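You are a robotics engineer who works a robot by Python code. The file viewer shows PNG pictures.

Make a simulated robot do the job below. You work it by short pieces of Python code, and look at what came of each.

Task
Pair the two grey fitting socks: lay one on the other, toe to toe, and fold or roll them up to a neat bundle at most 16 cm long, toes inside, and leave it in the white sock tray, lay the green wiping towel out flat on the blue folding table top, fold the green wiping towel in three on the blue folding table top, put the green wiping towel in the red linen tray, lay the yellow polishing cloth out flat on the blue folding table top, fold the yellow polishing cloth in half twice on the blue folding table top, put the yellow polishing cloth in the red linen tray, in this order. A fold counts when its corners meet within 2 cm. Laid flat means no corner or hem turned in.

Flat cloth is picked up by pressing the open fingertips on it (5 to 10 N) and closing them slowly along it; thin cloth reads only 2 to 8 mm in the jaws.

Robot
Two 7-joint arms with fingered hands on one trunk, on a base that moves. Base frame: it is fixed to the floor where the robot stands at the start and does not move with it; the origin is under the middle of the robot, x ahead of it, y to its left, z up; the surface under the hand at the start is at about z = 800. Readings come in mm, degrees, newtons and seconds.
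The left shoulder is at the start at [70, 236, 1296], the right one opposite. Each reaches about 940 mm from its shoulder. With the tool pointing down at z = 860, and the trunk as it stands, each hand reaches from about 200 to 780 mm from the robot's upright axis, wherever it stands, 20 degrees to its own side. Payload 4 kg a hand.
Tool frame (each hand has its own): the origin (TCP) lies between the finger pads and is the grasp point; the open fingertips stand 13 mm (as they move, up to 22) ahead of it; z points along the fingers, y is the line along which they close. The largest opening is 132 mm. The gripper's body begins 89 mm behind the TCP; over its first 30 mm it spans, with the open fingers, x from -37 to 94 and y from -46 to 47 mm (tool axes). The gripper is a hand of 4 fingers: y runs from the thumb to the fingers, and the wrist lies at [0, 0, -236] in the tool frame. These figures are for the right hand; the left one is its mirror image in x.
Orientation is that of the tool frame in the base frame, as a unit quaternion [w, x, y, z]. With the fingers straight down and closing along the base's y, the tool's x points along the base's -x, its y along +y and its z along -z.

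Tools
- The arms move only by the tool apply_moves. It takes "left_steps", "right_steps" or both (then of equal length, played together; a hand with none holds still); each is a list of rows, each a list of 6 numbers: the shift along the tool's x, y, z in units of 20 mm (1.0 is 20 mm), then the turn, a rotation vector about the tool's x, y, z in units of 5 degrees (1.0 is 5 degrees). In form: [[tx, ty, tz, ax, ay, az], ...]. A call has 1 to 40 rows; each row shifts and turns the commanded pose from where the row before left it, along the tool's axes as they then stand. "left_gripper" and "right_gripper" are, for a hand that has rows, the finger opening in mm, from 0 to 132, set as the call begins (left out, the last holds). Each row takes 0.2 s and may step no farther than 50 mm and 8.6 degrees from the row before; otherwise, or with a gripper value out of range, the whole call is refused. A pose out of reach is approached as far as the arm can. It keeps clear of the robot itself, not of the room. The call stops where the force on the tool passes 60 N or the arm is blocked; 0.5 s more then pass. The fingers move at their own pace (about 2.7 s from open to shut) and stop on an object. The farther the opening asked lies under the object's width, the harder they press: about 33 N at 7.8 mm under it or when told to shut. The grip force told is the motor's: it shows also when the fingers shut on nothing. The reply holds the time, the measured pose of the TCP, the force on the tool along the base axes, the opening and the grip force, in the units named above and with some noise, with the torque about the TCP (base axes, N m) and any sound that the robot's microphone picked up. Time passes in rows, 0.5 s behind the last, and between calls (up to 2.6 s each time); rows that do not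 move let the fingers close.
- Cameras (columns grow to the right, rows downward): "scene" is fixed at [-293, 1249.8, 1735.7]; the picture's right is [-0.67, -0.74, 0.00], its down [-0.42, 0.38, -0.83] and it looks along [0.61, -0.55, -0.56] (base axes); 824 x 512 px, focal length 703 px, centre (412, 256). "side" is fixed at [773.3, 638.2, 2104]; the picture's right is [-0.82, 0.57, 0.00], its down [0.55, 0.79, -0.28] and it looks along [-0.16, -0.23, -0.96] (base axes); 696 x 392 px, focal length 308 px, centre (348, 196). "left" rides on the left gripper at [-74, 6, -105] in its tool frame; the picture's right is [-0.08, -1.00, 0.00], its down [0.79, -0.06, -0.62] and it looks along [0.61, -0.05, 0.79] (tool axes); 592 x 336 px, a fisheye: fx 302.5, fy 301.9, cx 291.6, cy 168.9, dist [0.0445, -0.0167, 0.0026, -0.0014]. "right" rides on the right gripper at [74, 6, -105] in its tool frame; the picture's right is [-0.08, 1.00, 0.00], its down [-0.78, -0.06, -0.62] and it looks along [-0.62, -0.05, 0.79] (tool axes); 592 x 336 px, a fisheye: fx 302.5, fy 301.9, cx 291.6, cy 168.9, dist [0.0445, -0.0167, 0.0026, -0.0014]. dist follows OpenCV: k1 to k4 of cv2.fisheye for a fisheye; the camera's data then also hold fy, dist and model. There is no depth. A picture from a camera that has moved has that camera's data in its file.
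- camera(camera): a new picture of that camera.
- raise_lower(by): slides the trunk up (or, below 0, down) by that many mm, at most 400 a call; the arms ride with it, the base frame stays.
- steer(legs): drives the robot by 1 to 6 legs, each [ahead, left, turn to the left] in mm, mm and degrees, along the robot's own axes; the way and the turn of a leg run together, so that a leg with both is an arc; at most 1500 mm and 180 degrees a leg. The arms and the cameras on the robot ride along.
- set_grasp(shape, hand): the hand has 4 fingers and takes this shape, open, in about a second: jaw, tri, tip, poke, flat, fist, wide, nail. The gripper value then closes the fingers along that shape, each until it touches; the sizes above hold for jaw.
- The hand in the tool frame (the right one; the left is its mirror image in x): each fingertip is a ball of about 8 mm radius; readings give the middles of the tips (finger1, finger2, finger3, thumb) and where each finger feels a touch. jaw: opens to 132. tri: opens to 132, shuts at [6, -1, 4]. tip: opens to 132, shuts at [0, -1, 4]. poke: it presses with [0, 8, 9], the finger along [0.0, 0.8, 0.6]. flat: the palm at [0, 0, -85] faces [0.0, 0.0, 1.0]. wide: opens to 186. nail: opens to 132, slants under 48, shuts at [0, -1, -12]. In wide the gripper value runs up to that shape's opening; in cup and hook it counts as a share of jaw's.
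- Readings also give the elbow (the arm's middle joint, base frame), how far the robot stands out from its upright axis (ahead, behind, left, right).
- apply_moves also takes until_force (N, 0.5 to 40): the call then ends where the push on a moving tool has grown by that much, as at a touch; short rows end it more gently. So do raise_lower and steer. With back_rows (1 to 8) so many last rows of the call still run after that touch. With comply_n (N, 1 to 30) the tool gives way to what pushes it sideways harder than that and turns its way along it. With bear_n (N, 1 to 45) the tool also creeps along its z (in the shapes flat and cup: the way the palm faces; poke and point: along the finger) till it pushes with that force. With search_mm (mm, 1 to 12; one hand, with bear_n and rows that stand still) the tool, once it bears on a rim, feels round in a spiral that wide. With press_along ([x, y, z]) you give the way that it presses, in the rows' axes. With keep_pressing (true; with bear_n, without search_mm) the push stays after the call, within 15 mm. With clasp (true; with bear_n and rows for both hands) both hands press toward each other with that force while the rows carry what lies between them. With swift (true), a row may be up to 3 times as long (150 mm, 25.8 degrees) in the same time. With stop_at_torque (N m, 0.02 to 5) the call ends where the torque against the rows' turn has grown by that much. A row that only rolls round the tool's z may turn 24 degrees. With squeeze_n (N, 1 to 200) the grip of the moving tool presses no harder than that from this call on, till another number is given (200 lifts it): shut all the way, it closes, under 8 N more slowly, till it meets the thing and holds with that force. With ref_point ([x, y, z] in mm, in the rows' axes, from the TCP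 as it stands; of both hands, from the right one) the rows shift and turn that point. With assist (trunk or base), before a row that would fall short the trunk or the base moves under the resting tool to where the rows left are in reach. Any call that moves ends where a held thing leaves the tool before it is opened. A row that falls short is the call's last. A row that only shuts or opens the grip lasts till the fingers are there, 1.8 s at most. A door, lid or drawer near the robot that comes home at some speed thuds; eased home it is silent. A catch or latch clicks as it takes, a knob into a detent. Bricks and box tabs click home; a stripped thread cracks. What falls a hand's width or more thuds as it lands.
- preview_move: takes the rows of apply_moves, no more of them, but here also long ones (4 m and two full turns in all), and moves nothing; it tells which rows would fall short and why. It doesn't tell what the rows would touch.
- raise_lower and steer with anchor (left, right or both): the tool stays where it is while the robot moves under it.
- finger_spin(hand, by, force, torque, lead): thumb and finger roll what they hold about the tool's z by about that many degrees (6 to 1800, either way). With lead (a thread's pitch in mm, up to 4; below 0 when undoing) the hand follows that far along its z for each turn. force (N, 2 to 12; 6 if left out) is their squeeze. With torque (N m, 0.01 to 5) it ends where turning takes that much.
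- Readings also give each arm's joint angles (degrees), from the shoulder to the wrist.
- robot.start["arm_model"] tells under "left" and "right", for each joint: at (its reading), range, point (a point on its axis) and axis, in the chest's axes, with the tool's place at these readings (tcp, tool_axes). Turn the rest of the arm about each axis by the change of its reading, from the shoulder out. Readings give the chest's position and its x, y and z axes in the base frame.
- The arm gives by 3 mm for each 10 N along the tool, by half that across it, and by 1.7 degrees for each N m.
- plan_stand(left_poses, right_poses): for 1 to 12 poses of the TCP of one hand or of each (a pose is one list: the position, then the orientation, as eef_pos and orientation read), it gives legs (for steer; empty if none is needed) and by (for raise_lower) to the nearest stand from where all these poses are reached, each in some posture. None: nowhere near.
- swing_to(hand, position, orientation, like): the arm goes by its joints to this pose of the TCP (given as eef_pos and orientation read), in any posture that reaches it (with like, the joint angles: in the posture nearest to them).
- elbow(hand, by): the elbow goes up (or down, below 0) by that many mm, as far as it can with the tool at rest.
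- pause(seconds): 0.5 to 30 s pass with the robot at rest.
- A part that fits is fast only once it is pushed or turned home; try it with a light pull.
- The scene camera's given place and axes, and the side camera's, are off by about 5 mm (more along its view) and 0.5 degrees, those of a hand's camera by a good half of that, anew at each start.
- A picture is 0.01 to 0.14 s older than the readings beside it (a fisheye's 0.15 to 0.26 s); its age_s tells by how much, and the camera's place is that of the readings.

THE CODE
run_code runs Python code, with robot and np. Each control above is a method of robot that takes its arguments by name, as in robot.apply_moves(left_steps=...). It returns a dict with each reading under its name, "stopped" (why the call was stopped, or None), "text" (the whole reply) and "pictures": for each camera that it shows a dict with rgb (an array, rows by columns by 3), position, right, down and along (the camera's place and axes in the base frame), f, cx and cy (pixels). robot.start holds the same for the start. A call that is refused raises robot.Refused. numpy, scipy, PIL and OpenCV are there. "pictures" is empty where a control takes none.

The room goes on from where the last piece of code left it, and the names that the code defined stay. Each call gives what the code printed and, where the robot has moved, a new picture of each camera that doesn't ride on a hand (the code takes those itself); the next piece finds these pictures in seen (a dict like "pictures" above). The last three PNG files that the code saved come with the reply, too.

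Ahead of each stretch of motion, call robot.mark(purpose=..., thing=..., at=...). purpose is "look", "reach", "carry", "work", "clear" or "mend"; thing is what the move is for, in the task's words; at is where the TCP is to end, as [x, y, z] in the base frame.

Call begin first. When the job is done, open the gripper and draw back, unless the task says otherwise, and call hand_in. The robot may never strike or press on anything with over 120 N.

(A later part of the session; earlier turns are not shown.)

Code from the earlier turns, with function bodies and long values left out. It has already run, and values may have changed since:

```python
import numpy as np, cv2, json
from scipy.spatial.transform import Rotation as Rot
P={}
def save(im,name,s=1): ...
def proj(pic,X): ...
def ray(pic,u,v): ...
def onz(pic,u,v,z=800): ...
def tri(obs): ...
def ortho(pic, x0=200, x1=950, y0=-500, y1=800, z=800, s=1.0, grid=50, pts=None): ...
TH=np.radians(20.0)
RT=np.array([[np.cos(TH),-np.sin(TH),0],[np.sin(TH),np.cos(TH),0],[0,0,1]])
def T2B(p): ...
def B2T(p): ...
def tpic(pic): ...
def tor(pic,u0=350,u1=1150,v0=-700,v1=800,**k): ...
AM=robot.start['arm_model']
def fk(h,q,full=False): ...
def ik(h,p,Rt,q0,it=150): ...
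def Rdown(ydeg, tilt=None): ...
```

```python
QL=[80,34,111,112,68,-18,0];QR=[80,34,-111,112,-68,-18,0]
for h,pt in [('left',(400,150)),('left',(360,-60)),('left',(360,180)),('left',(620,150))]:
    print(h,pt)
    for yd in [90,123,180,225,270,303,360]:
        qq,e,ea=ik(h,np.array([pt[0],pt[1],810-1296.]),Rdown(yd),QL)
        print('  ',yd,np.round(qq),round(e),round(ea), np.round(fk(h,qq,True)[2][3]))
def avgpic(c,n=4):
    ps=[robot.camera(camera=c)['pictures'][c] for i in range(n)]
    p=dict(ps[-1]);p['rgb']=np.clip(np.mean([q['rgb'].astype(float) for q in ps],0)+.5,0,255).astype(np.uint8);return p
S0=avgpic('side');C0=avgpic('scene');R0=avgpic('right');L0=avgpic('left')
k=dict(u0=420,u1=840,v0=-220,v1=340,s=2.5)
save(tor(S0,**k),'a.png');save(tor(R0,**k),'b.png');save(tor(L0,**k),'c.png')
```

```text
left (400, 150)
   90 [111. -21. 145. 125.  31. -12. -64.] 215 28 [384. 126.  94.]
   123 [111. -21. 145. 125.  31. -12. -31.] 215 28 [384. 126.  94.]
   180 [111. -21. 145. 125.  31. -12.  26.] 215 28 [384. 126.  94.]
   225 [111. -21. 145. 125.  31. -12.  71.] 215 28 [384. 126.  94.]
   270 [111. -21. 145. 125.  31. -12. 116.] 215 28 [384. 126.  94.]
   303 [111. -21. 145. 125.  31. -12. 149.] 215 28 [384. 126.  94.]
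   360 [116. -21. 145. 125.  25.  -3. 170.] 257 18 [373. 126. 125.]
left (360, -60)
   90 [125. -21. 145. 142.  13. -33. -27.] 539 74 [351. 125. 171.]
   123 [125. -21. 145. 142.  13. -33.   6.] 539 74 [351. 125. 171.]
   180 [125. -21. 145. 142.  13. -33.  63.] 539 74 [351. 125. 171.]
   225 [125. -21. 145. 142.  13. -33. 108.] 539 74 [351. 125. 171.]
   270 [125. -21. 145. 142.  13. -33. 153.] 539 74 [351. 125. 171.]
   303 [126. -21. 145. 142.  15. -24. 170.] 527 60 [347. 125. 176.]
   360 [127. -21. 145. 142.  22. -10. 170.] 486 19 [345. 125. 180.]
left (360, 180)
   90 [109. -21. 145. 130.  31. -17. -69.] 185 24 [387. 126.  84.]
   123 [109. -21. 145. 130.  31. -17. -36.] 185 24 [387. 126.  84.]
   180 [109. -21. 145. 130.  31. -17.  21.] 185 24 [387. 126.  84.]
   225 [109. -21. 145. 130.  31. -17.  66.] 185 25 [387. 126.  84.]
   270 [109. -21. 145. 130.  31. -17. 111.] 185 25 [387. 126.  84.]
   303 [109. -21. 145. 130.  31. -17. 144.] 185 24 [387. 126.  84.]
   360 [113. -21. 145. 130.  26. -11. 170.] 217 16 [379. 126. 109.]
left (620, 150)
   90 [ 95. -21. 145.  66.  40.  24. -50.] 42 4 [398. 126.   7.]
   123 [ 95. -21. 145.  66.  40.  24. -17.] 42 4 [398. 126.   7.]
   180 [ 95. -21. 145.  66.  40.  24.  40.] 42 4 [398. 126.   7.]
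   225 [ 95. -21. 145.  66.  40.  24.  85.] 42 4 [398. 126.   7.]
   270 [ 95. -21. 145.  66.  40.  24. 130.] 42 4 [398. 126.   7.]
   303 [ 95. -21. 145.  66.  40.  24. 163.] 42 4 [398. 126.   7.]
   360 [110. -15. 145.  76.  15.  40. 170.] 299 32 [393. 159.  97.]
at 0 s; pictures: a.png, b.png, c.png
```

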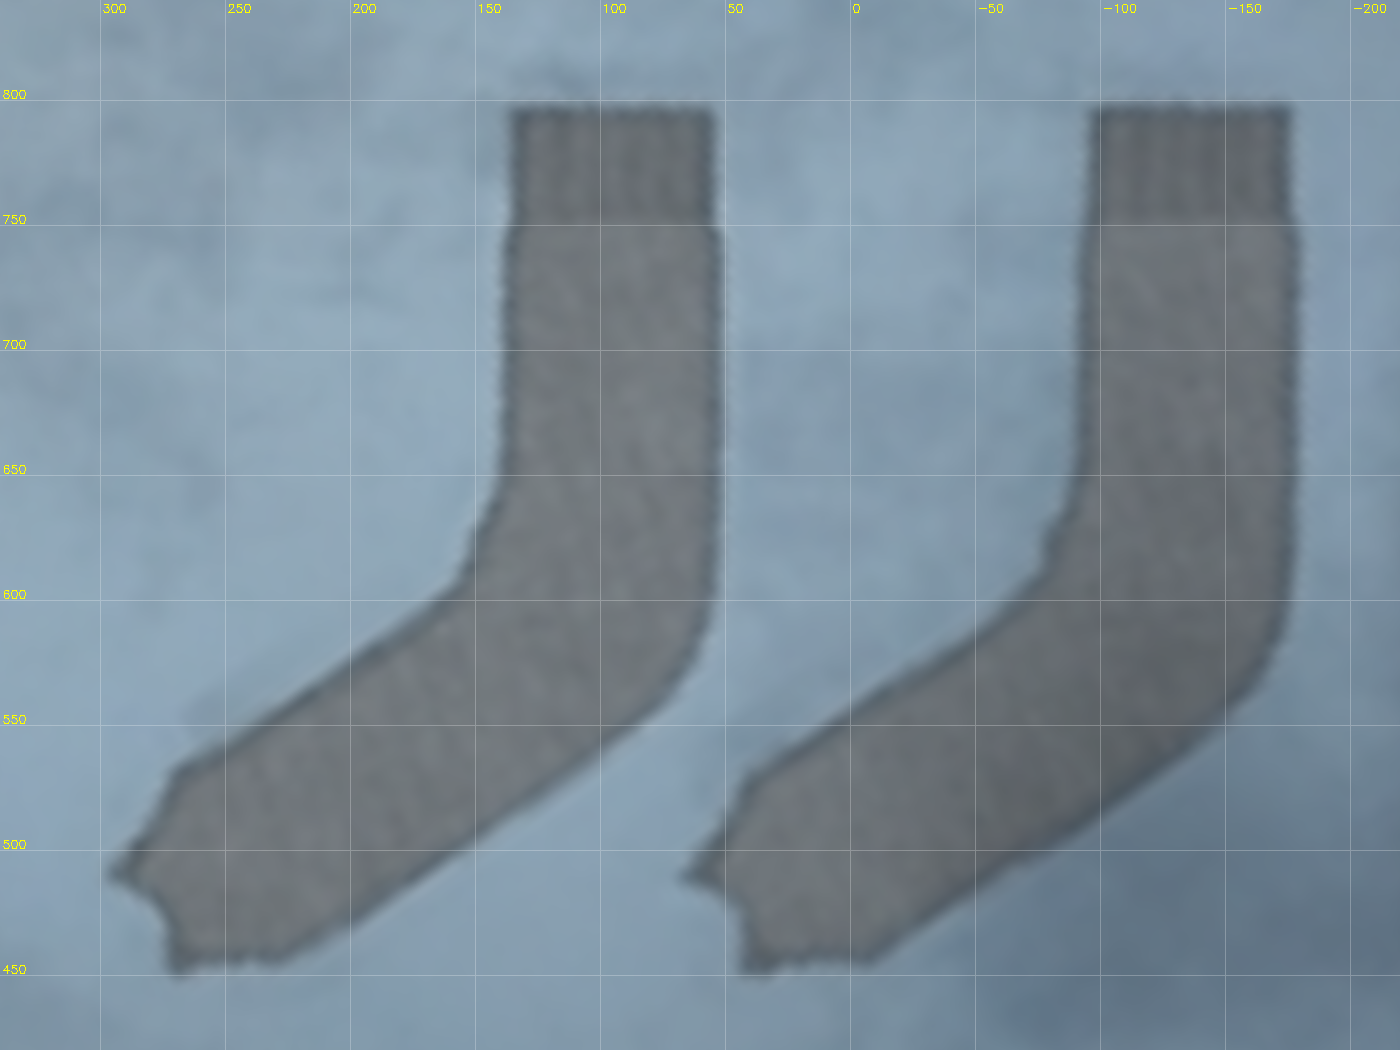

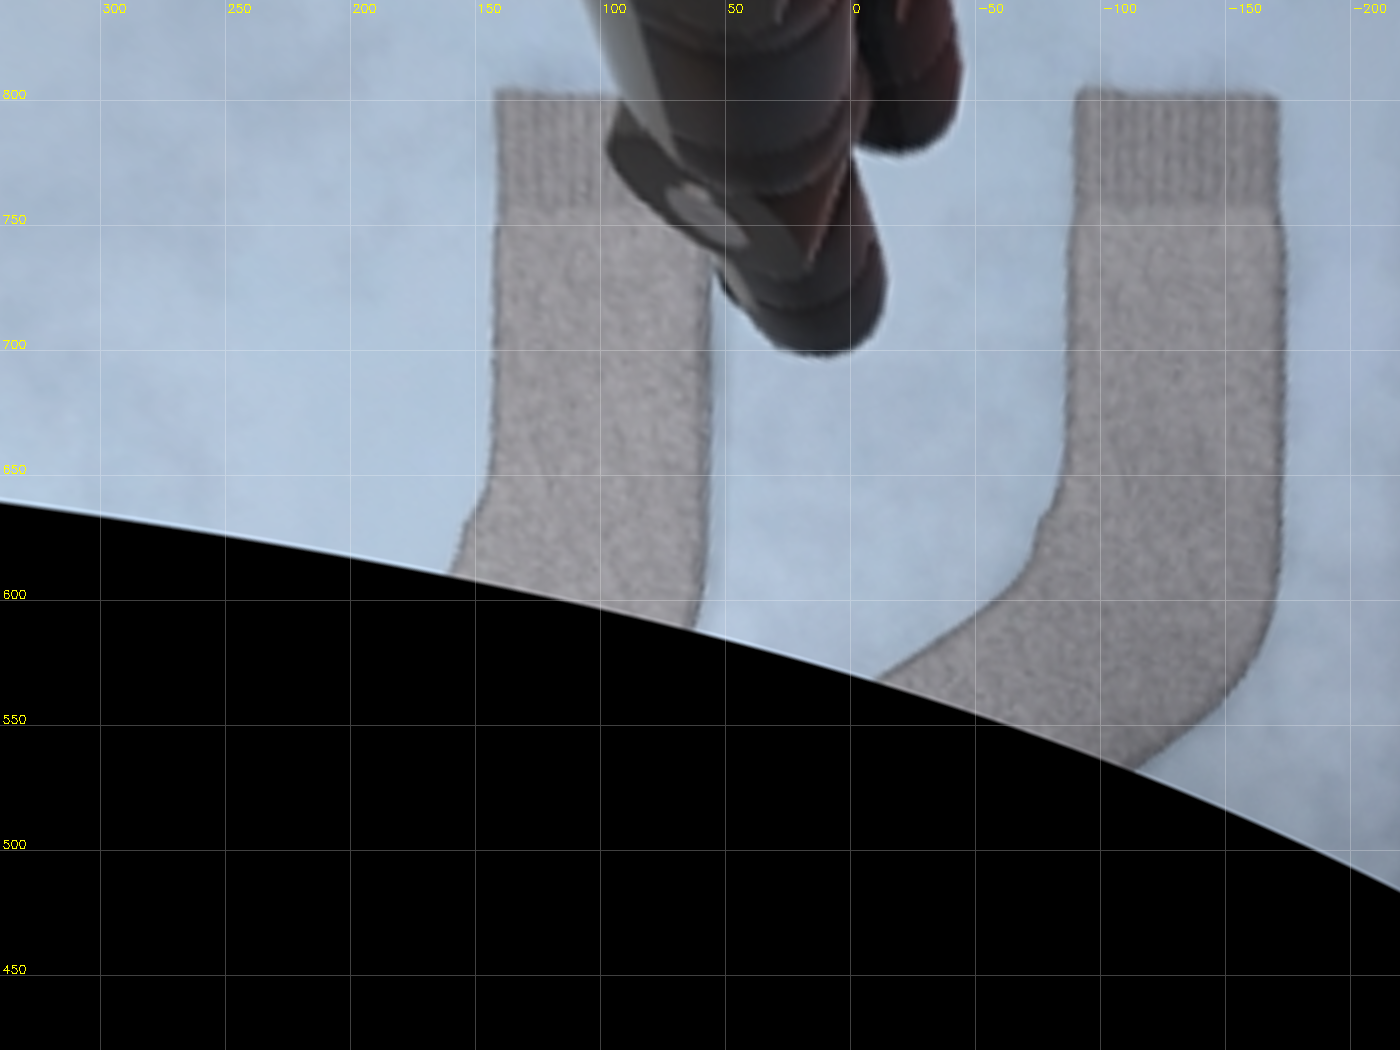

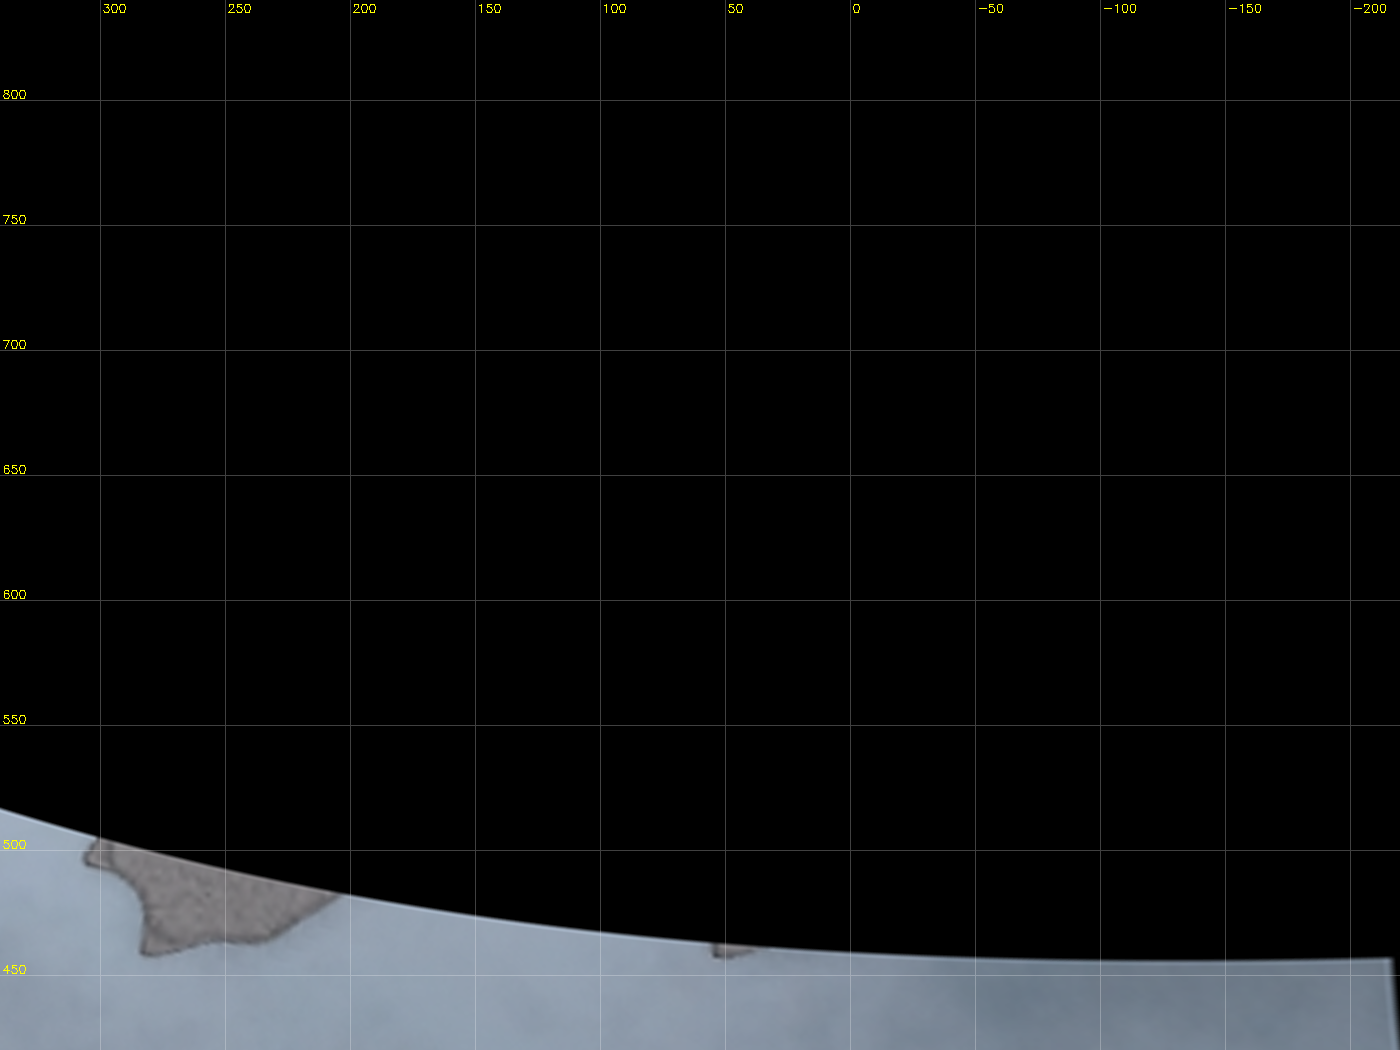

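```python
QL=[80,34,-111,112,-68,-18,0]
for h,pt in [('left',(400,150)),('left',(360,-60)),('left',(360,180)),('left',(620,150)),('left',(290,150))]:
    print(h,pt)
    for yd in [90,123,180,270,303,360]:
        qq,e,ea=ik(h,np.array([pt[0],pt[1],810-1296.]),Rdown(yd),QL)
        print('  ',yd,np.round(qq),round(e),round(ea), np.round(fk(h,qq,True)[2][3]))
print(robot.start['text'])
r=robot.camera(camera='side');print(r.keys());print(r['text'])
r=robot.preview_move(left_steps=[[-5,-10,5,0,0,0]]);print(r.keys());print(r['text'])
```

```text
left (400, 150)
   90 [  80.   35. -112.  112.  -67.  -18. -104.] 0 0 [362. 407. -62.]
   123 [  79.   35. -111.  112.  -68.  -18.  -72.] 0 0 [361. 408. -65.]
   180 [  79.   35. -111.  112.  -68.  -18.  -15.] 0 0 [360. 408. -66.]
   270 [  79.   35. -110.  112.  -68.  -18.   75.] 0 0 [360. 409. -67.]
   303 [  78.   35. -109.  112.  -69.  -18.  108.] 0 0 [359. 410. -70.]
   360 [  73.   36. -103.  112.  -73.  -21.  164.] 0 0 [350. 415. -90.]
left (360, -60)
   90 [  81.   -2. -114.   98.  -68.  -12.  -81.] 0 0 [407. 195. -62.]
   123 [  81.   -2. -113.   98.  -68.  -12.  -48.] 0 0 [407. 196. -64.]
   180 [  81.   -1. -113.   98.  -68.  -12.    9.] 0 0 [407. 196. -64.]
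   270 [  80.   -1. -113.   98.  -69.  -12.   98.] 0 0 [406. 197. -68.]
   303 [  79.   -1. -111.   97.  -71.  -14.  131.] 0 0 [404. 201. -77.]
   360 [ 65.   3. -94.  94. -82. -26. 170.] 24 11 [ 380.  219. -150.]
left (360, 180)
   90 [  78.   42. -111.  120.  -68.  -22. -104.] 0 0 [336. 442. -69.]
   123 [  77.   42. -111.  120.  -69.  -23.  -71.] 0 0 [335. 443. -71.]
   180 [  77.   42. -110.  120.  -69.  -23.  -14.] 0 0 [335. 443. -72.]
   270 [  77.   42. -110.  120.  -69.  -23.   76.] 0 0 [334. 443. -73.]
   303 [  76.   42. -109.  120.  -70.  -23.  109.] 0 0 [333. 444. -76.]
   360 [  72.   43. -104.  120.  -73.  -24.  165.] 0 0 [325. 448. -91.]
left (620, 150)
   90 [  84.   14. -116.   58.  -63.    9. -132.] 0 0 [406. 292. -50.]
   123 [  81.   15. -110.   57.  -67.    4. -103.] 0 0 [403. 296. -63.]
   180 [  79.   15. -106.   56.  -68.    2.  -48.] 0 0 [402. 297. -70.]
   270 [  79.   16. -105.   55.  -69.    1.   41.] 0 0 [401. 298. -73.]
   303 [  78.   16. -104.   55.  -70.    0.   74.] 0 0 [400. 298. -75.]
   360 [ 75.  16. -95.  53. -74.  -6. 127.] 0 0 [396. 300. -91.]
left (290, 150)
   90 [  77.   35. -116.  129.  -70.  -29.  -89.] 0 0 [355. 411. -81.]
   123 [  76.   35. -116.  129.  -70.  -29.  -56.] 0 0 [354. 412. -82.]
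   180 [  76.   35. -116.  129.  -70.  -29.    1.] 0 0 [354. 412. -82.]
   270 [  76.   36. -115.  129.  -70.  -30.   91.] 0 0 [353. 412. -83.]
   303 [  75.   36. -114.  129.  -71.  -30.  124.] 0 0 [352. 413. -86.]
   360 [ 61.  39. -98. 128. -82. -33. 170.] 6 8 [ 318.  429. -140.]
time: 0.0
left_eef_pos: [343.8, 454.9, 1107.8]
left_orientation: [-0.001, 0.0, 1.0, -0.001]
left_contact_force: [0.7, -0.2, 0.0]
left_ft_torque: [-0.02, -0.02, 0.03]
left_opening: 131.6
left_finger_force: 0.1
left_shape: jaw
left_fingertips: [[-23.1, 73.9, 5.0], [0.5, 72.9, 5.5], [22.6, 74.0, 5.1], [0.0, -75.4, 4.6]]
left_joint angles: [4.1, 143.6, -20.2, 130.0, -42.9, 31.7, -138.1]
left_elbow: [81.5, 449.7, 1571.0]
right_eef_pos: [559.6, 6.8, 1125.8]
right_orientation: [-0.002, 0.0, 1.0, -0.001]
right_contact_force: [0.8, 0.4, -0.2]
right_ft_torque: [0.0, 0.03, 0.02]
right_opening: 131.5
right_finger_force: 0.0
right_shape: jaw
right_fingertips: [[23.2, 73.4, 4.9], [-0.2, 73.6, 5.4], [-23.2, 73.4, 4.3], [0.4, -74.9, 3.3]]
right_joint angles: [116.7, 3.9, -105.6, 76.0, -83.7, 29.0, 70.1]
right_elbow: [385.8, -228.1, 1444.5]
trunk travel left (down, up): [-775.0, 165.0]
robot x, y, heading: [-0.6, -0.6, -0.0]
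stands out: [611.0, 288.0, 539.0, 301.0]
chest position: [3.7, 2.2, 1295.8]
chest axes: [[1.0, 0.0, -0.003], [0.0, 1.0, -0.0016], [0.003, 0.0016, 1.0]]
dict_keys(['stopped', 'text', 'taken', 'pictures'])
taken
dict_keys(['stopped', 'text', 'every row is in reach', 'left fingertips at the last pose, as now bent (base frame)', 'pictures'])
every row is in reach
left fingertips at the last pose, as now bent (base frame): [[466.0, 328.0, 1004.0], [443.0, 328.0, 1004.0], [420.0, 328.0, 1004.0], [443.0, 178.0, 1005.0]]
at 0 s; pictures: scene, side
```

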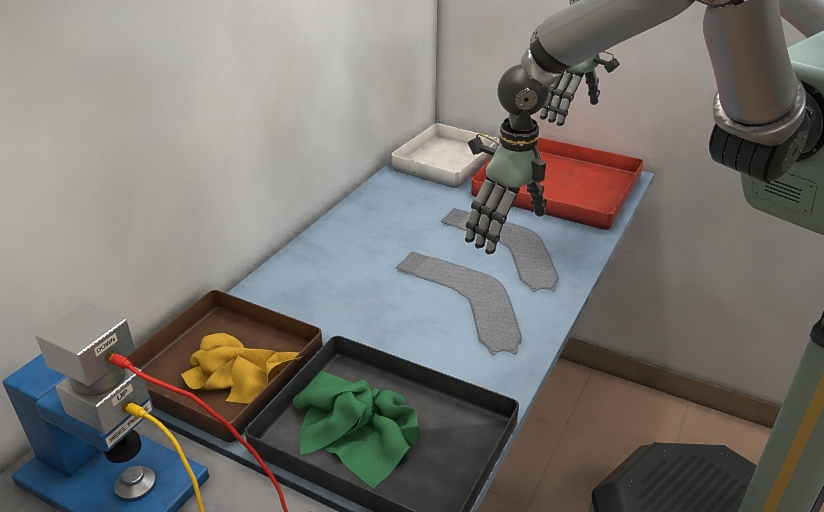

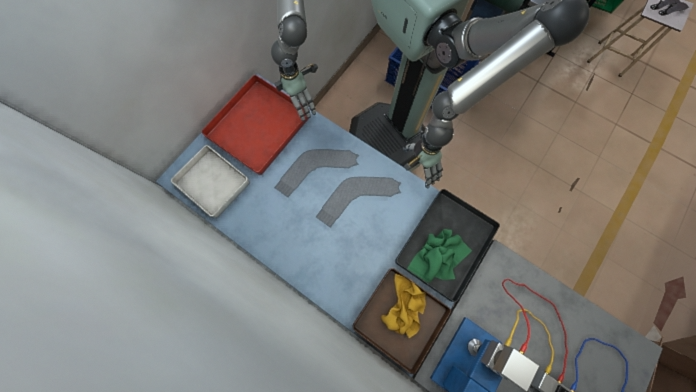

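```python
from scipy.interpolate import PchipInterpolator, CubicSpline
from scipy.spatial.transform import Slerp
S=dict(robot.start)
def upd(r,show=True):
    global S
    for k,v in r.items():
        if k!='pictures': S[k]=v
    if show: rep(r)
    return r
def q2R(q): return Rot.from_quat([q[1],q[2],q[3],q[0]]).as_matrix()
def R2q(R):
    q=Rot.from_matrix(R).as_quat();return [float(q[3]),float(q[0]),float(q[1]),float(q[2])]
def pose(h): return B2T(S[h+'_eef_pos']),RT.T@q2R(S[h+'_orientation'])
def rep(r=None):
    if r is not None:
        print('t',r.get('time'),'stopped:',r.get('stopped'))
        for ln in r['text'].split('\n'):
            k=ln.split(':')[0]
            if not any(k.endswith(e) for e in ['time','eef_pos','orientation','contact_force','ft_torque','opening','finger_force','shape','fingertips','joint angles','elbow','(down, up)','heading','stands out','chest position','chest axes']): print('   >',ln)
    for h in ['left','right']:
        p,R=pose(h)
        print(' ',h,np.round(p,1),'yaz %.1f'%(np.degrees(np.arctan2(R[1,1],R[0,1]))%360),'z',np.round(R[:,2],2),'F',np.round(B2T(S[h+'_contact_force']),1),'open',S[h+'_opening'],'grip',S[h+'_finger_force'],'q',np.round(S[h+'_joint angles']).astype(int).tolist())
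def mark(purpose,thing,at): robot.mark(purpose=purpose,thing=thing,at=[float(x) for x in T2B(at)])
def curve(h,wps,start=None):
    # wps: list of (p,R or None); returns dense poses through them
    p0,R0=start if start is not None else pose(h)
    Ps=[p0];Rs=[R0]
    for w in wps:
        p,R=w if isinstance(w,tuple) and len(w)==2 else (w,None)
        Ps.append(np.array(p,float));Rs.append(R)
    Ps=np.array(Ps);d=np.linalg.norm(np.diff(Ps,axis=0),axis=1)+1e-3
    t=np.r_[0,np.cumsum(d)]
    if Rs[-1] is None: Rs[-1]=[R for R in Rs if R is not None][-1]
    idx=[i for i,R in enumerate(Rs) if R is not None]
    sl=Slerp(t[idx],Rot.from_matrix(np.array([Rs[i] for i in idx])))
    f=PchipInterpolator(t,Ps)
    tt=np.concatenate([np.linspace(t[i],t[i+1],60,endpoint=False) for i in range(len(t)-1)]+[t[-1:]])
    return f(tt),sl(np.clip(tt,t[0],t[-1]))
def timed(curves,v=40,w=8.0,sync=False,nmin=2):
    # returns per hand list of poses, one per row; eased at both ends
    cs={}
    for h,(Pp,Rr) in curves.items():
        cs[h]=np.maximum(np.linalg.norm(np.diff(Pp,axis=0),axis=1)/v,np.degrees((Rr[:-1].inv()*Rr[1:]).magnitude())/w)+1e-7
    if sync:
        m=np.max(list(cs.values()),0);cs={h:m for h in cs}
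    tot=max(c.sum() for c in cs.values())
    n=max(nmin,int(np.ceil(tot+1.0)))
    wt=np.ones(n)
    if n>=3: wt[0]=wt[-1]=0.5
    fr=np.cumsum(wt)/wt.sum();out={}
    for h,(Pp,Rr) in curves.items():
        s=np.r_[0,np.cumsum(cs[h])];s/=s[-1]
        fr[-1]=1;s[-1]=1
        pp=np.stack([np.interp(fr,s,Pp[:,i]) for i in range(3)],1);rr=Slerp(s,Rr)(np.clip(fr,0,1)).as_matrix()
        out[h]=list(zip(pp,rr))
    return out
def torows(h,poses,start=None):
    p,R=start if start is not None else pose(h);rows=[]
    for p2,R2 in poses:
        rows.append([float(x) for x in np.r_[R.T@(p2-p)/20,np.degrees(Rot.from_matrix(R.T@R2).as_rotvec())/5]]);p,R=p2,R2
    return rows
def plan(L=None,R=None,v=40,w=8.0,sync=False,nmin=2):
    cv={h:curve(h,x) for h,x in [('left',L),('right',R)] if x is not None}
    tp=timed(cv,v,w,sync,nmin)
    return {h+'_steps':torows(h,tp[h]) for h in tp}
def prev(a):
    n=len(next(iter(a.values())))
    r=robot.preview_move(**{k:v[:40] for k,v in a.items()})
    ok='every row is in reach' in r['text']
    if not ok: print(r['text'])
    return ok
def go(L=None,R=None,lg=None,rg=None,v=40,w=8.0,sync=False,nmin=2,hold=0,check=True,show=True,**kw):
    a=plan(L,R,v,w,sync,nmin)
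    for k in a: a[k]=a[k]+[[0.]*6]*hold
    if check and not prev(a): raise RuntimeError('out of reach')
    n=len(next(iter(a.values())))
    if lg is not None: kw['left_gripper']=lg
    if rg is not None: kw['right_gripper']=rg
    for i in range(0,n,40):
        r=upd(robot.apply_moves(**{k:x[i:i+40] for k,x in a.items()},**kw),show)
        if r['stopped']: break
    return r
def still(n,lg=None,rg=None,hands=None,show=True,**kw):
    a={}
    if lg is not None: a['left_gripper']=lg;a['left_steps']=[[0.]*6]*n
    if rg is not None: a['right_gripper']=rg;a['right_steps']=[[0.]*6]*n
    for h in (hands or []): a[h+'_steps']=[[0.]*6]*n
    return upd(robot.apply_moves(**a,**kw),show)
def basepose():
    x,y,hd=S['robot x, y, heading'];return np.round(B2T([x,y,0])[:2],1),hd-20
mark('reach','grey fitting socks',[690,57,1126])
upd(robot.steer(legs=[[120,72,20]]));print(basepose(),S['chest position'])
```

```text
t 2.1 stopped: None
  left [ 473.1  506.5 1107. ] yaz 89.8 z [-0. -0. -1.] F [ 0.5 -0.3  0.1] open 131.6 grip 0.1 q [4, 144, -20, 130, -43, 32, -138]
  right [ 688.5   57.7 1126.3] yaz 89.9 z [-0. -0. -1.] F [ 0.6 -1.1  0. ] open 131.5 grip 0.0 q [117, 4, -106, 76, -84, 29, 70]
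(array([130.6,  54. ]), -0.10000000000000142) [105.6, 97.0, 1295.6]
at 2 s; pictures: scene, side
```

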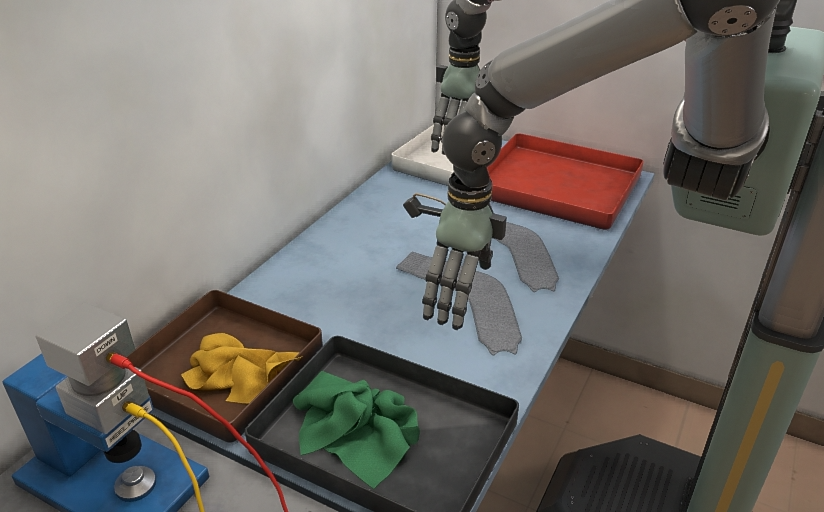

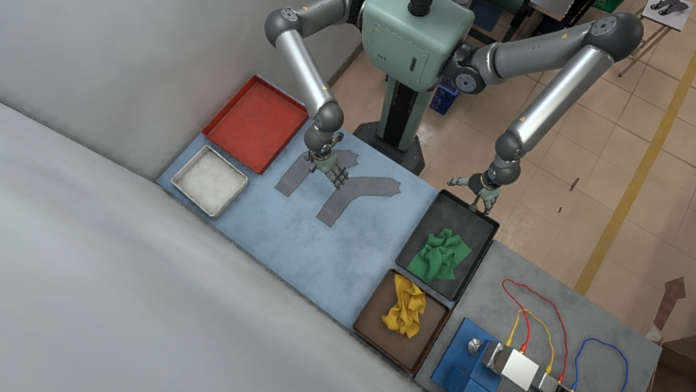

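```python
def chest():
    return B2T(S['chest position']),RT.T@np.array(S['chest axes']).T
def ikT(h,p,R,q0=None):
    c,A=chest();q,e,ea=ik(h,A.T@(np.array(p,float)-c),A.T@R,QL if q0 is None else q0)
    return q,e,ea
def fkT(h,q):
    c,A=chest();t,R,pts,_=fk(h,q,True);return A@t+c,A@R,pts@A.T+c
a=plan(L=[([506,15,900],Rdown(122.5))],R=[([768,-130,900],Rdown(180))]);print(len(a['left_steps']),prev(a))
qt,e,ea=ikT('left',[506,60,930],Rdown(122.5));print(np.round(qt),e,ea)
q0=np.array(S['left_joint angles'])
for s in np.linspace(0,1,11):
    t,R,pts=fkT('left',q0+(qt-q0)*s);print(np.round(t),np.round(R[:,2],2),np.round(pts[3]))
R1=avgpic('right',2);L1=avgpic('left',2)
save(R1['rgb'],'a.png',2);save(L1['rgb'],'b.png',2)
```

```text
left hand would fall short: row 10, 11, 12, 13, 14, 15 (row 10: joint 1, 2 at its end (1 is at the shoulder); short by 23.0 mm and 1.0 degrees; another posture of the arm reaches the last pose; with assist the robot looks for a place from which the rows are in reach)
left fingertips at the last pose, as now bent (base frame): [[426.0, 249.0, 897.0], [412.0, 230.0, 897.0], [398.0, 212.0, 897.0], [531.0, 139.0, 898.0]]
right fingertips at the last pose, as now bent (base frame): [[703.0, 91.0, 896.0], [695.0, 113.0, 896.0], [688.0, 135.0, 896.0], [836.0, 164.0, 897.0]]
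15 False
[ 103.    9. -114.  117.  -65.    2.  -41.] 3.5448890921732133e-13 3.773660607092116e-14
[ 469.  505. 1110.] [ 0. -0. -1.] [ 209.  503. 1570.]
[ 470.  500. 1074.] [ 0.09 -0.18 -0.98] [ 175.  564. 1508.]
[ 481.  466. 1033.] [ 0.14 -0.35 -0.93] [ 166.  608. 1432.]
[499. 406. 997.] [ 0.14 -0.5  -0.86] [ 185.  632. 1354.]
[516. 326. 973.] [ 0.09 -0.61 -0.78] [ 231.  636. 1287.]
[525. 240. 964.] [ 0.   -0.68 -0.74] [ 295.  619. 1240.]
[521. 158. 962.] [-0.11 -0.67 -0.73] [ 368.  583. 1219.]
[506.  95. 960.] [-0.2  -0.59 -0.78] [ 439.  532. 1226.]
[490.  56. 952.] [-0.23 -0.43 -0.87] [ 496.  467. 1258.]
[486.  46. 939.] [-0.17 -0.23 -0.96] [ 531.  393. 1306.]
[506.  60. 930.] [ 0.  0. -1.] [ 540.  315. 1362.]
at 2 s; pictures: scene, side, a.png, b.png
```

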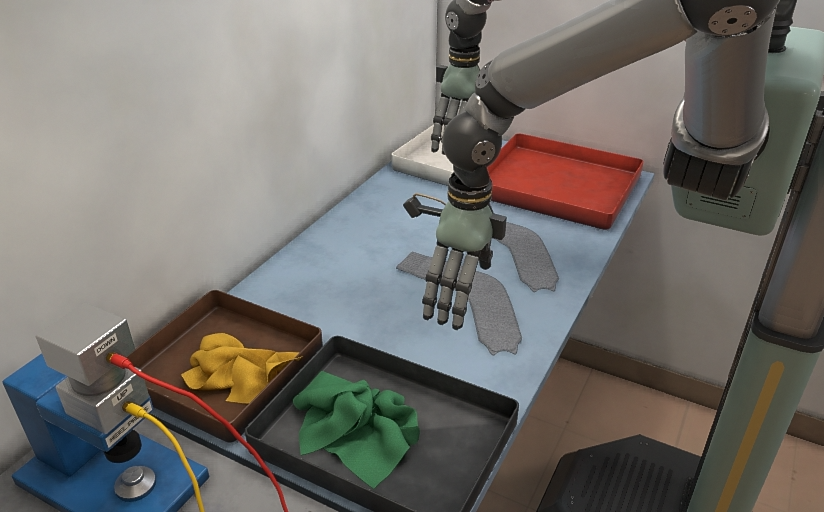

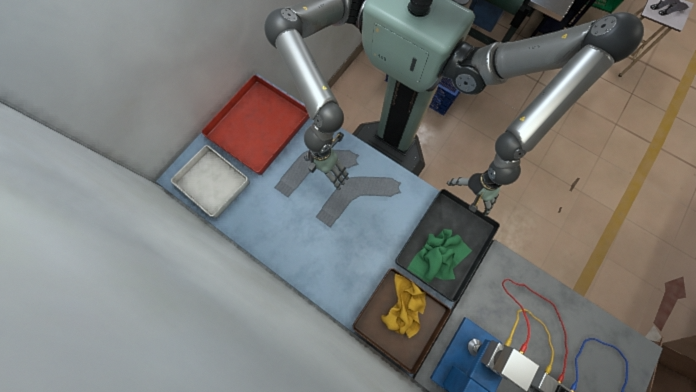

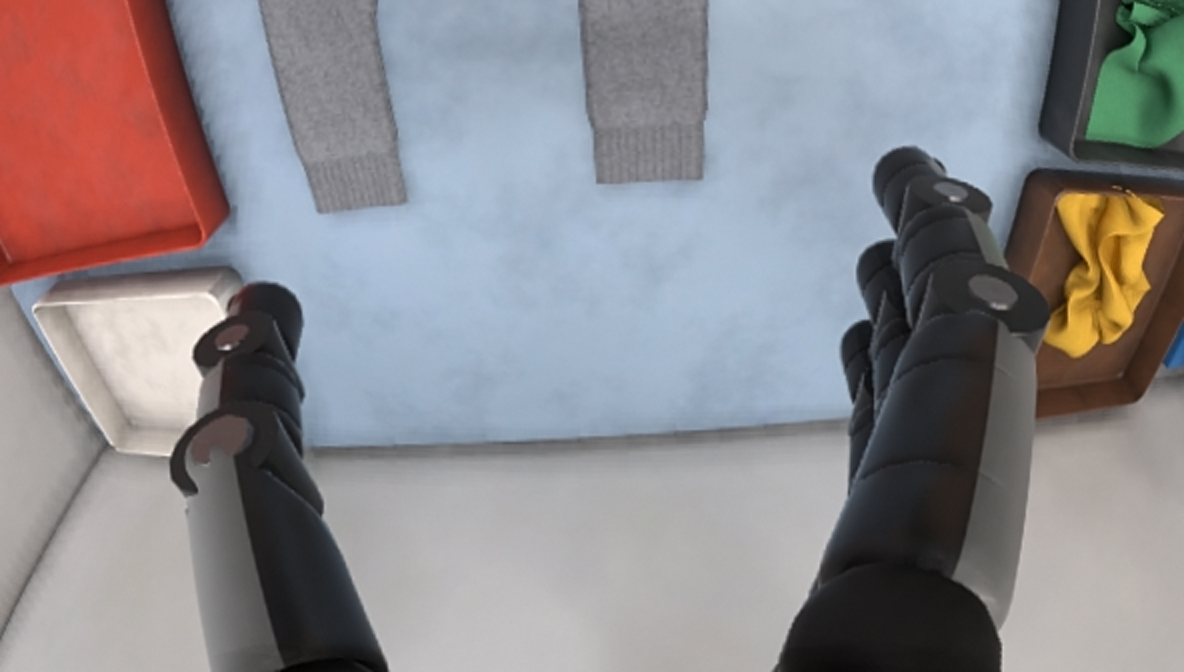

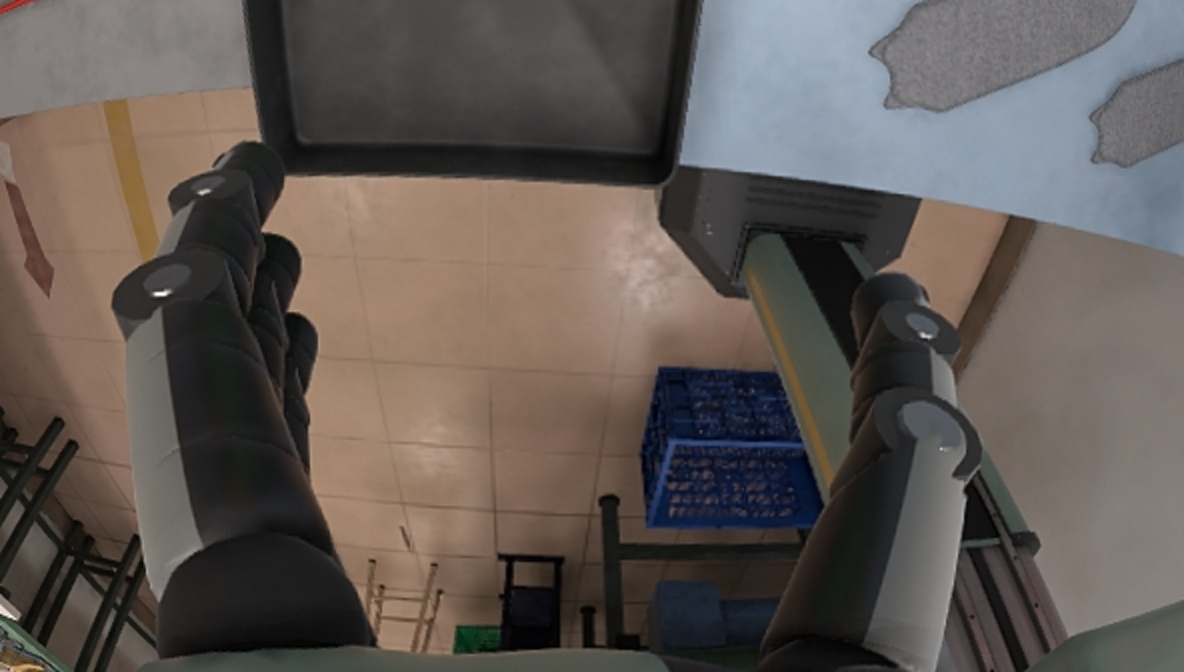

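```python
mark('reach','grey fitting sock (cuff)',[768,-130,870])
go(R=[([768,-130,870],Rdown(180))],rg=32)
qt,e,ea=ikT('left',[506,25,930],Rdown(122.5));print(np.round(qt))
mark('reach','grey fitting sock (toe)',[506,25,930])
upd(robot.swing_to(hand='left',position=T2B([506,25,930]).tolist(),orientation=R2q(RT@Rdown(122.5)),like=qt.tolist()))
print(S['right_fingertips'])
R2=avgpic('right',2);L2=avgpic('left',2)
save(R2['rgb'],'a.png',2)
save(tor(R2,u0=650,u1=880,v0=-220,v1=200,s=3,z=803),'b.png');save(tor(L2,u0=400,u1=650,v0=-120,v1=330,s=3,z=803),'c.png')
```

```text
t 5.1 stopped: None
   > right joints allow a turn about the tool's z of: [230.0, -140.0]
  left [ 473.4  506.9 1108.6] yaz 89.8 z [-0. -0. -1.] F [-0.6  0.1 -0.2] open 131.6 grip 0.1 q [4, 144, -20, 130, -43, 32, -138]
  right [ 767.1 -130.3  870.9] yaz 180.0 z [-0.   -0.01 -1.  ] F [-0.2  0.2 -0.2] open 30.5 grip 0.1 q [95, 17, -126, 66, -60, 18, -38]
[ 103.    4. -113.  113.  -65.    4.  -40.]
t 11.5 stopped: None
  left [506.9  24.9 930.7] yaz 122.6 z [ 0. -0. -1.] F [0.1 0.6 0.1] open 131.6 grip 0.0 q [102, 4, -111, 114, -66, 3, -39]
  right [ 766.7 -132.9  870.8] yaz 180.0 z [-0.  0. -1.] F [ 0.3 -0.1  0.5] open 31.1 grip 0.1 q [96, 17, -126, 66, -60, 18, -38]
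[[22.7, 23.5, 5.2], [0.5, 23.4, 4.9], [-23.5, 24.0, 3.9], [0.8, -24.8, 3.5]]
at 11 s; pictures: scene, side, a.png, b.png, c.png
```

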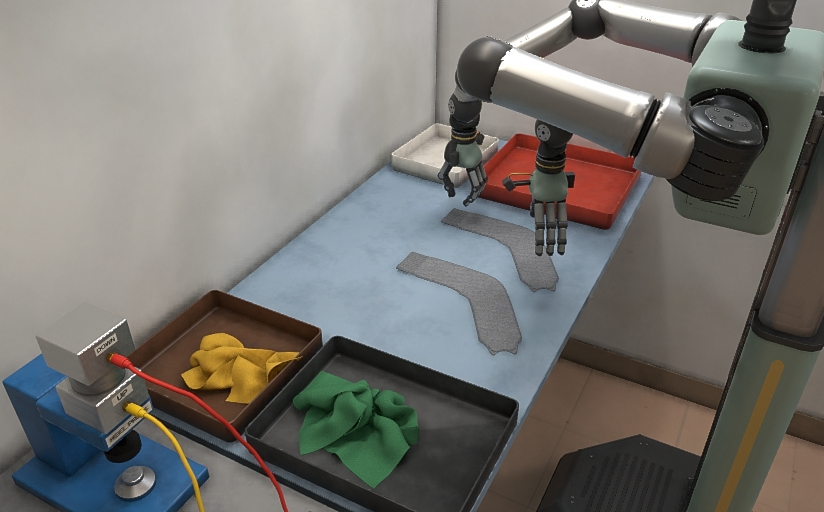

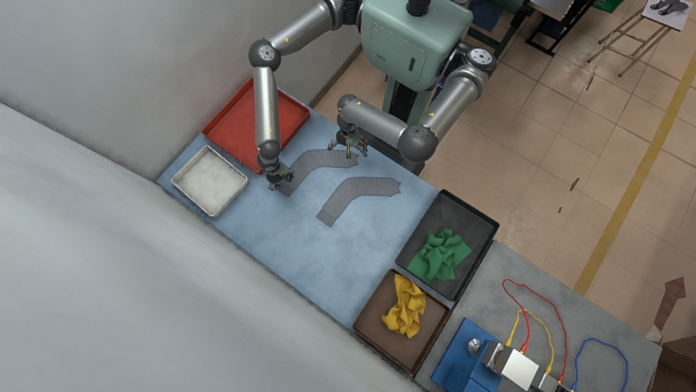

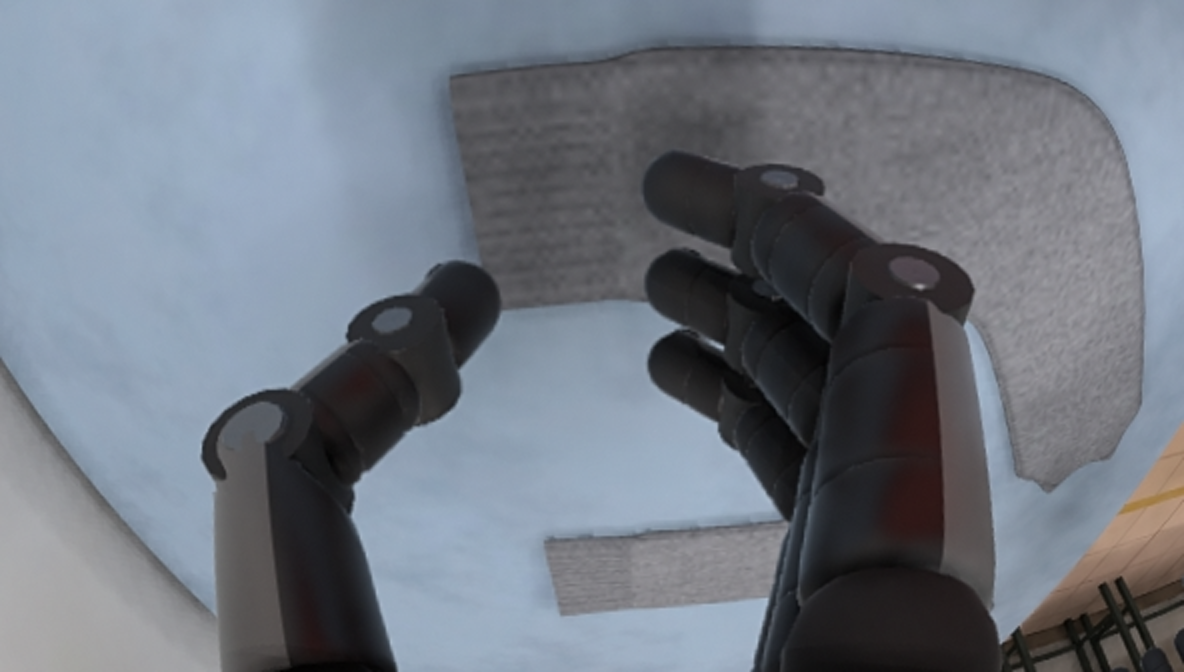

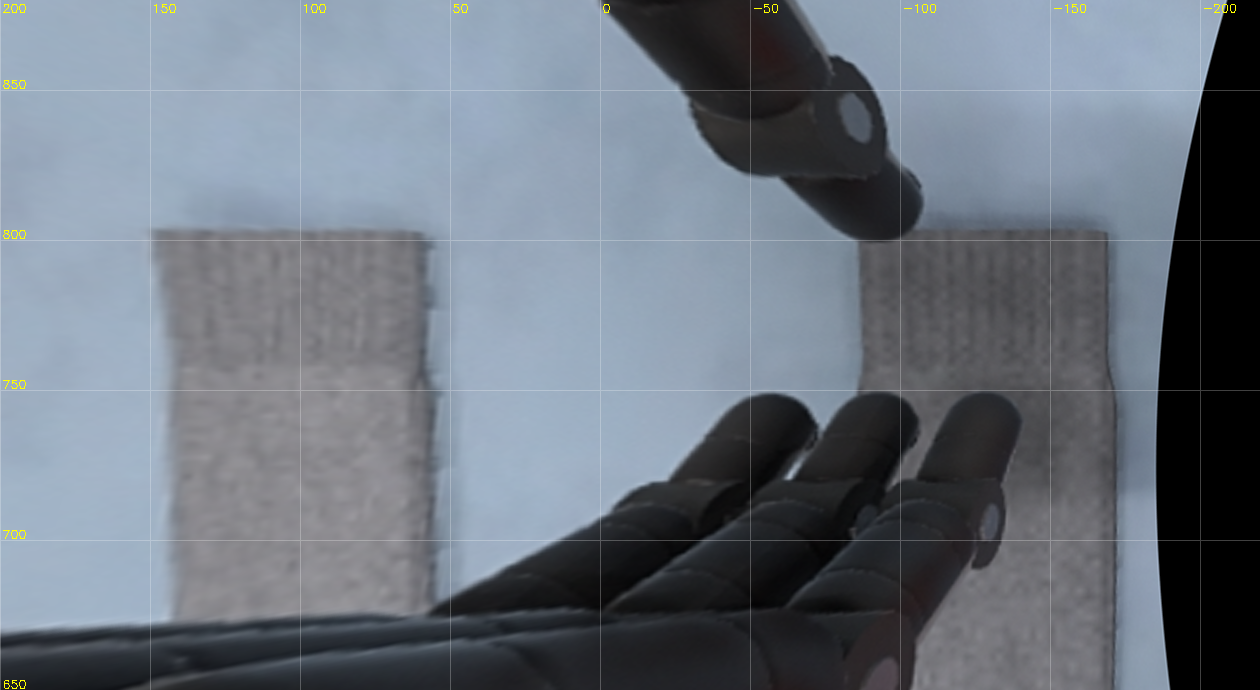

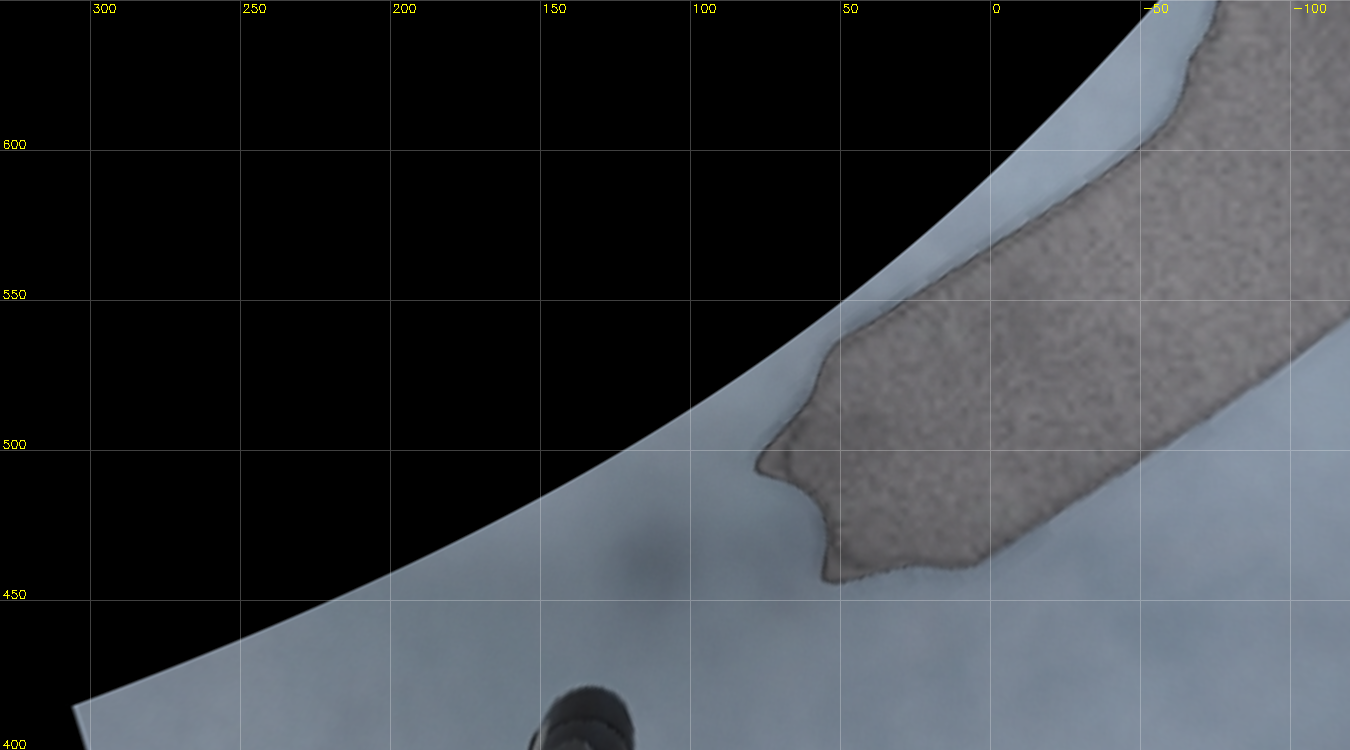

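```python
mark('reach','grey fitting sock',[506,21,814])
go(L=[([506,21,826],Rdown(122.5))],R=[([768,-128,826],Rdown(180))],lg=32,v=14)
still(5,hands=['left','right'],bear_n=7)
print(S['text'])
```

```text
t 14.3 stopped: None
   > left joints allow a turn about the tool's z of: [140.0, -220.0]
   > right joints allow a turn about the tool's z of: [230.0, -140.0]
  left [503.9  22.3 824.2] yaz 122.2 z [-0.  0. -1.] F [-0.1 -0.1 -0.3] open 33.3 grip 0.0 q [91, 0, -120, 105, -61, -7, -45]
  right [ 767.5 -127.1  824.9] yaz 180.2 z [ 0. -0. -1.] F [0.5 0.3 0.7] open 31.1 grip 0.0 q [90, 15, -127, 61, -57, 17, -38]
t 15.6 stopped: None
   > left_mean force: [0.41, 0.1, 0.79]
   > right_mean force: [-0.08, -0.14, 1.9]
   > left joints allow a turn about the tool's z of: [140.0, -220.0]
   > right joints allow a turn about the tool's z of: [240.0, -140.0]
  left [503.6  22.1 816.2] yaz 122.2 z [-0.  0. -1.] F [-0.6  0.   5.3] open 33.3 grip 0.0 q [90, 0, -121, 103, -60, -7, -46]
  right [ 768.8 -126.5  816. ] yaz 180.0 z [ 0. -0. -1.] F [-1.  -0.3  9.4] open 31.9 grip 0.0 q [89, 14, -127, 60, -56, 17, -39]
time: 15.6
left_eef_pos: [465.7, 193.0, 816.2]
left_orientation: [-0.001, -0.44, 0.898, 0.002]
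left_contact_force: [-0.6, -0.2, 5.3]
left_mean force: [0.41, 0.1, 0.79]
left_ft_torque: [0.06, 0.08, -0.05]
left_opening: 33.3
left_finger_force: 0.0
left_shape: jaw
left_fingertips: [[-22.3, 23.7, 4.1], [0.1, 22.6, 4.7], [23.1, 23.7, 5.4], [0.1, -25.8, 3.2]]
left_joint angles: [89.5, 0.0, -121.0, 103.2, -59.9, -7.3, -46.2]
left_elbow: [426.7, 430.1, 1274.0]
right_eef_pos: [765.7, 144.1, 816.0]
right_orientation: [0.001, 0.819, -0.573, 0.002]
right_contact_force: [-0.8, -0.6, 9.4]
right_mean force: [-0.08, -0.14, 1.9]
right_ft_torque: [-0.01, 0.04, -0.01]
right_opening: 31.9
right_finger_force: 0.0
right_shape: jaw
right_fingertips: [[22.7, 23.5, 5.2], [0.5, 23.4, 4.9], [-23.5, 24.0, 3.9], [0.8, -24.8, 3.5]]
right_joint angles: [89.0, 13.9, -127.1, 59.6, -56.2, 16.6, -38.9]
right_elbow: [589.8, -43.7, 1267.2]
left joints allow a turn about the tool's z of: [140.0, -220.0]
right joints allow a turn about the tool's z of: [240.0, -140.0]
trunk travel left (down, up): [-775.0, 165.0]
robot x, y, heading: [104.2, 95.2, 19.9]
stands out: [706.0, 288.0, 304.0, 380.0]
chest position: [106.9, 92.2, 1293.8]
chest axes: [[0.9403, 0.3402, -0.003], [-0.3402, 0.9404, 0.0005], [0.003, 0.0006, 1.0]]
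at 16 s; pictures: scene, side
```

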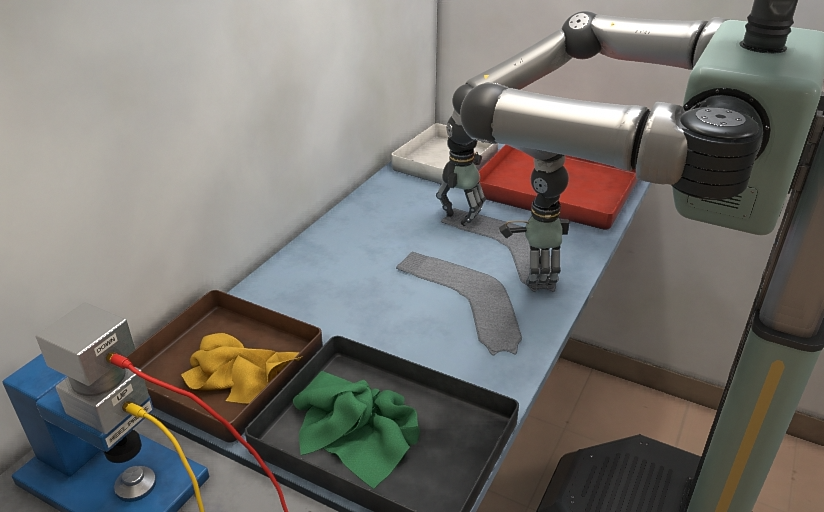

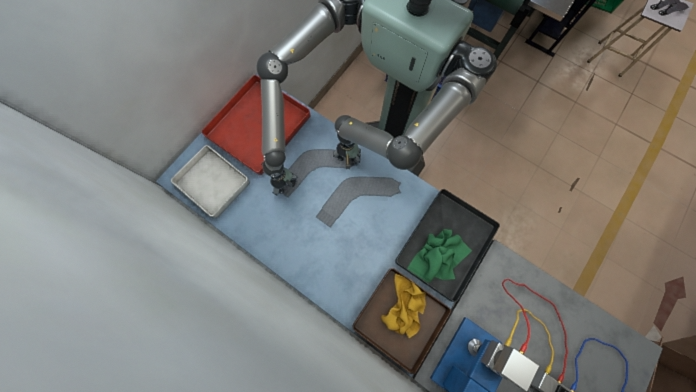

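```python
def hands(n='h.png',s=1.4):
    l=robot.camera(camera='left')['pictures']['left'];r=robot.camera(camera='right')['pictures']['right']
    save(np.hstack([l['rgb'],r['rgb']]),n,s);return l,r
still(6,lg=0,rg=0,bear_n=7)
print(S['left_fingertips'],S['right_fingertips'])
l,r=hands()
```

```text
t 18.0 stopped: None
   > left_mean force: [0.33, 0.22, 7.59]
   > right_mean force: [-1.09, -0.3, 7.67]
   > left joints allow a turn about the tool's z of: [140.0, -220.0]
   > right joints allow a turn about the tool's z of: [240.0, -140.0]
  left [505.   21.4 815.8] yaz 122.2 z [ 0.  0. -1.] F [0.2 1.  8.4] open 0.2 grip 11.1 q [90, 0, -121, 103, -60, -7, -46]
  right [ 766.8 -125.1  817.4] yaz 180.0 z [ 0. -0. -1.] F [-2.9 -0.3 10.7] open 0.1 grip 0.8 q [89, 14, -127, 59, -56, 17, -39]
[[-22.5, 2.6, 5.1], [-0.2, 7.6, 5.3], [22.8, 3.5, 5.4], [-0.3, -11.2, 5.1]] [[22.8, 5.1, 6.6], [-0.7, 7.2, 6.2], [-22.7, 4.5, 5.9], [0.0, -10.7, 4.2]]
at 18 s; pictures: scene, side, h.png
```

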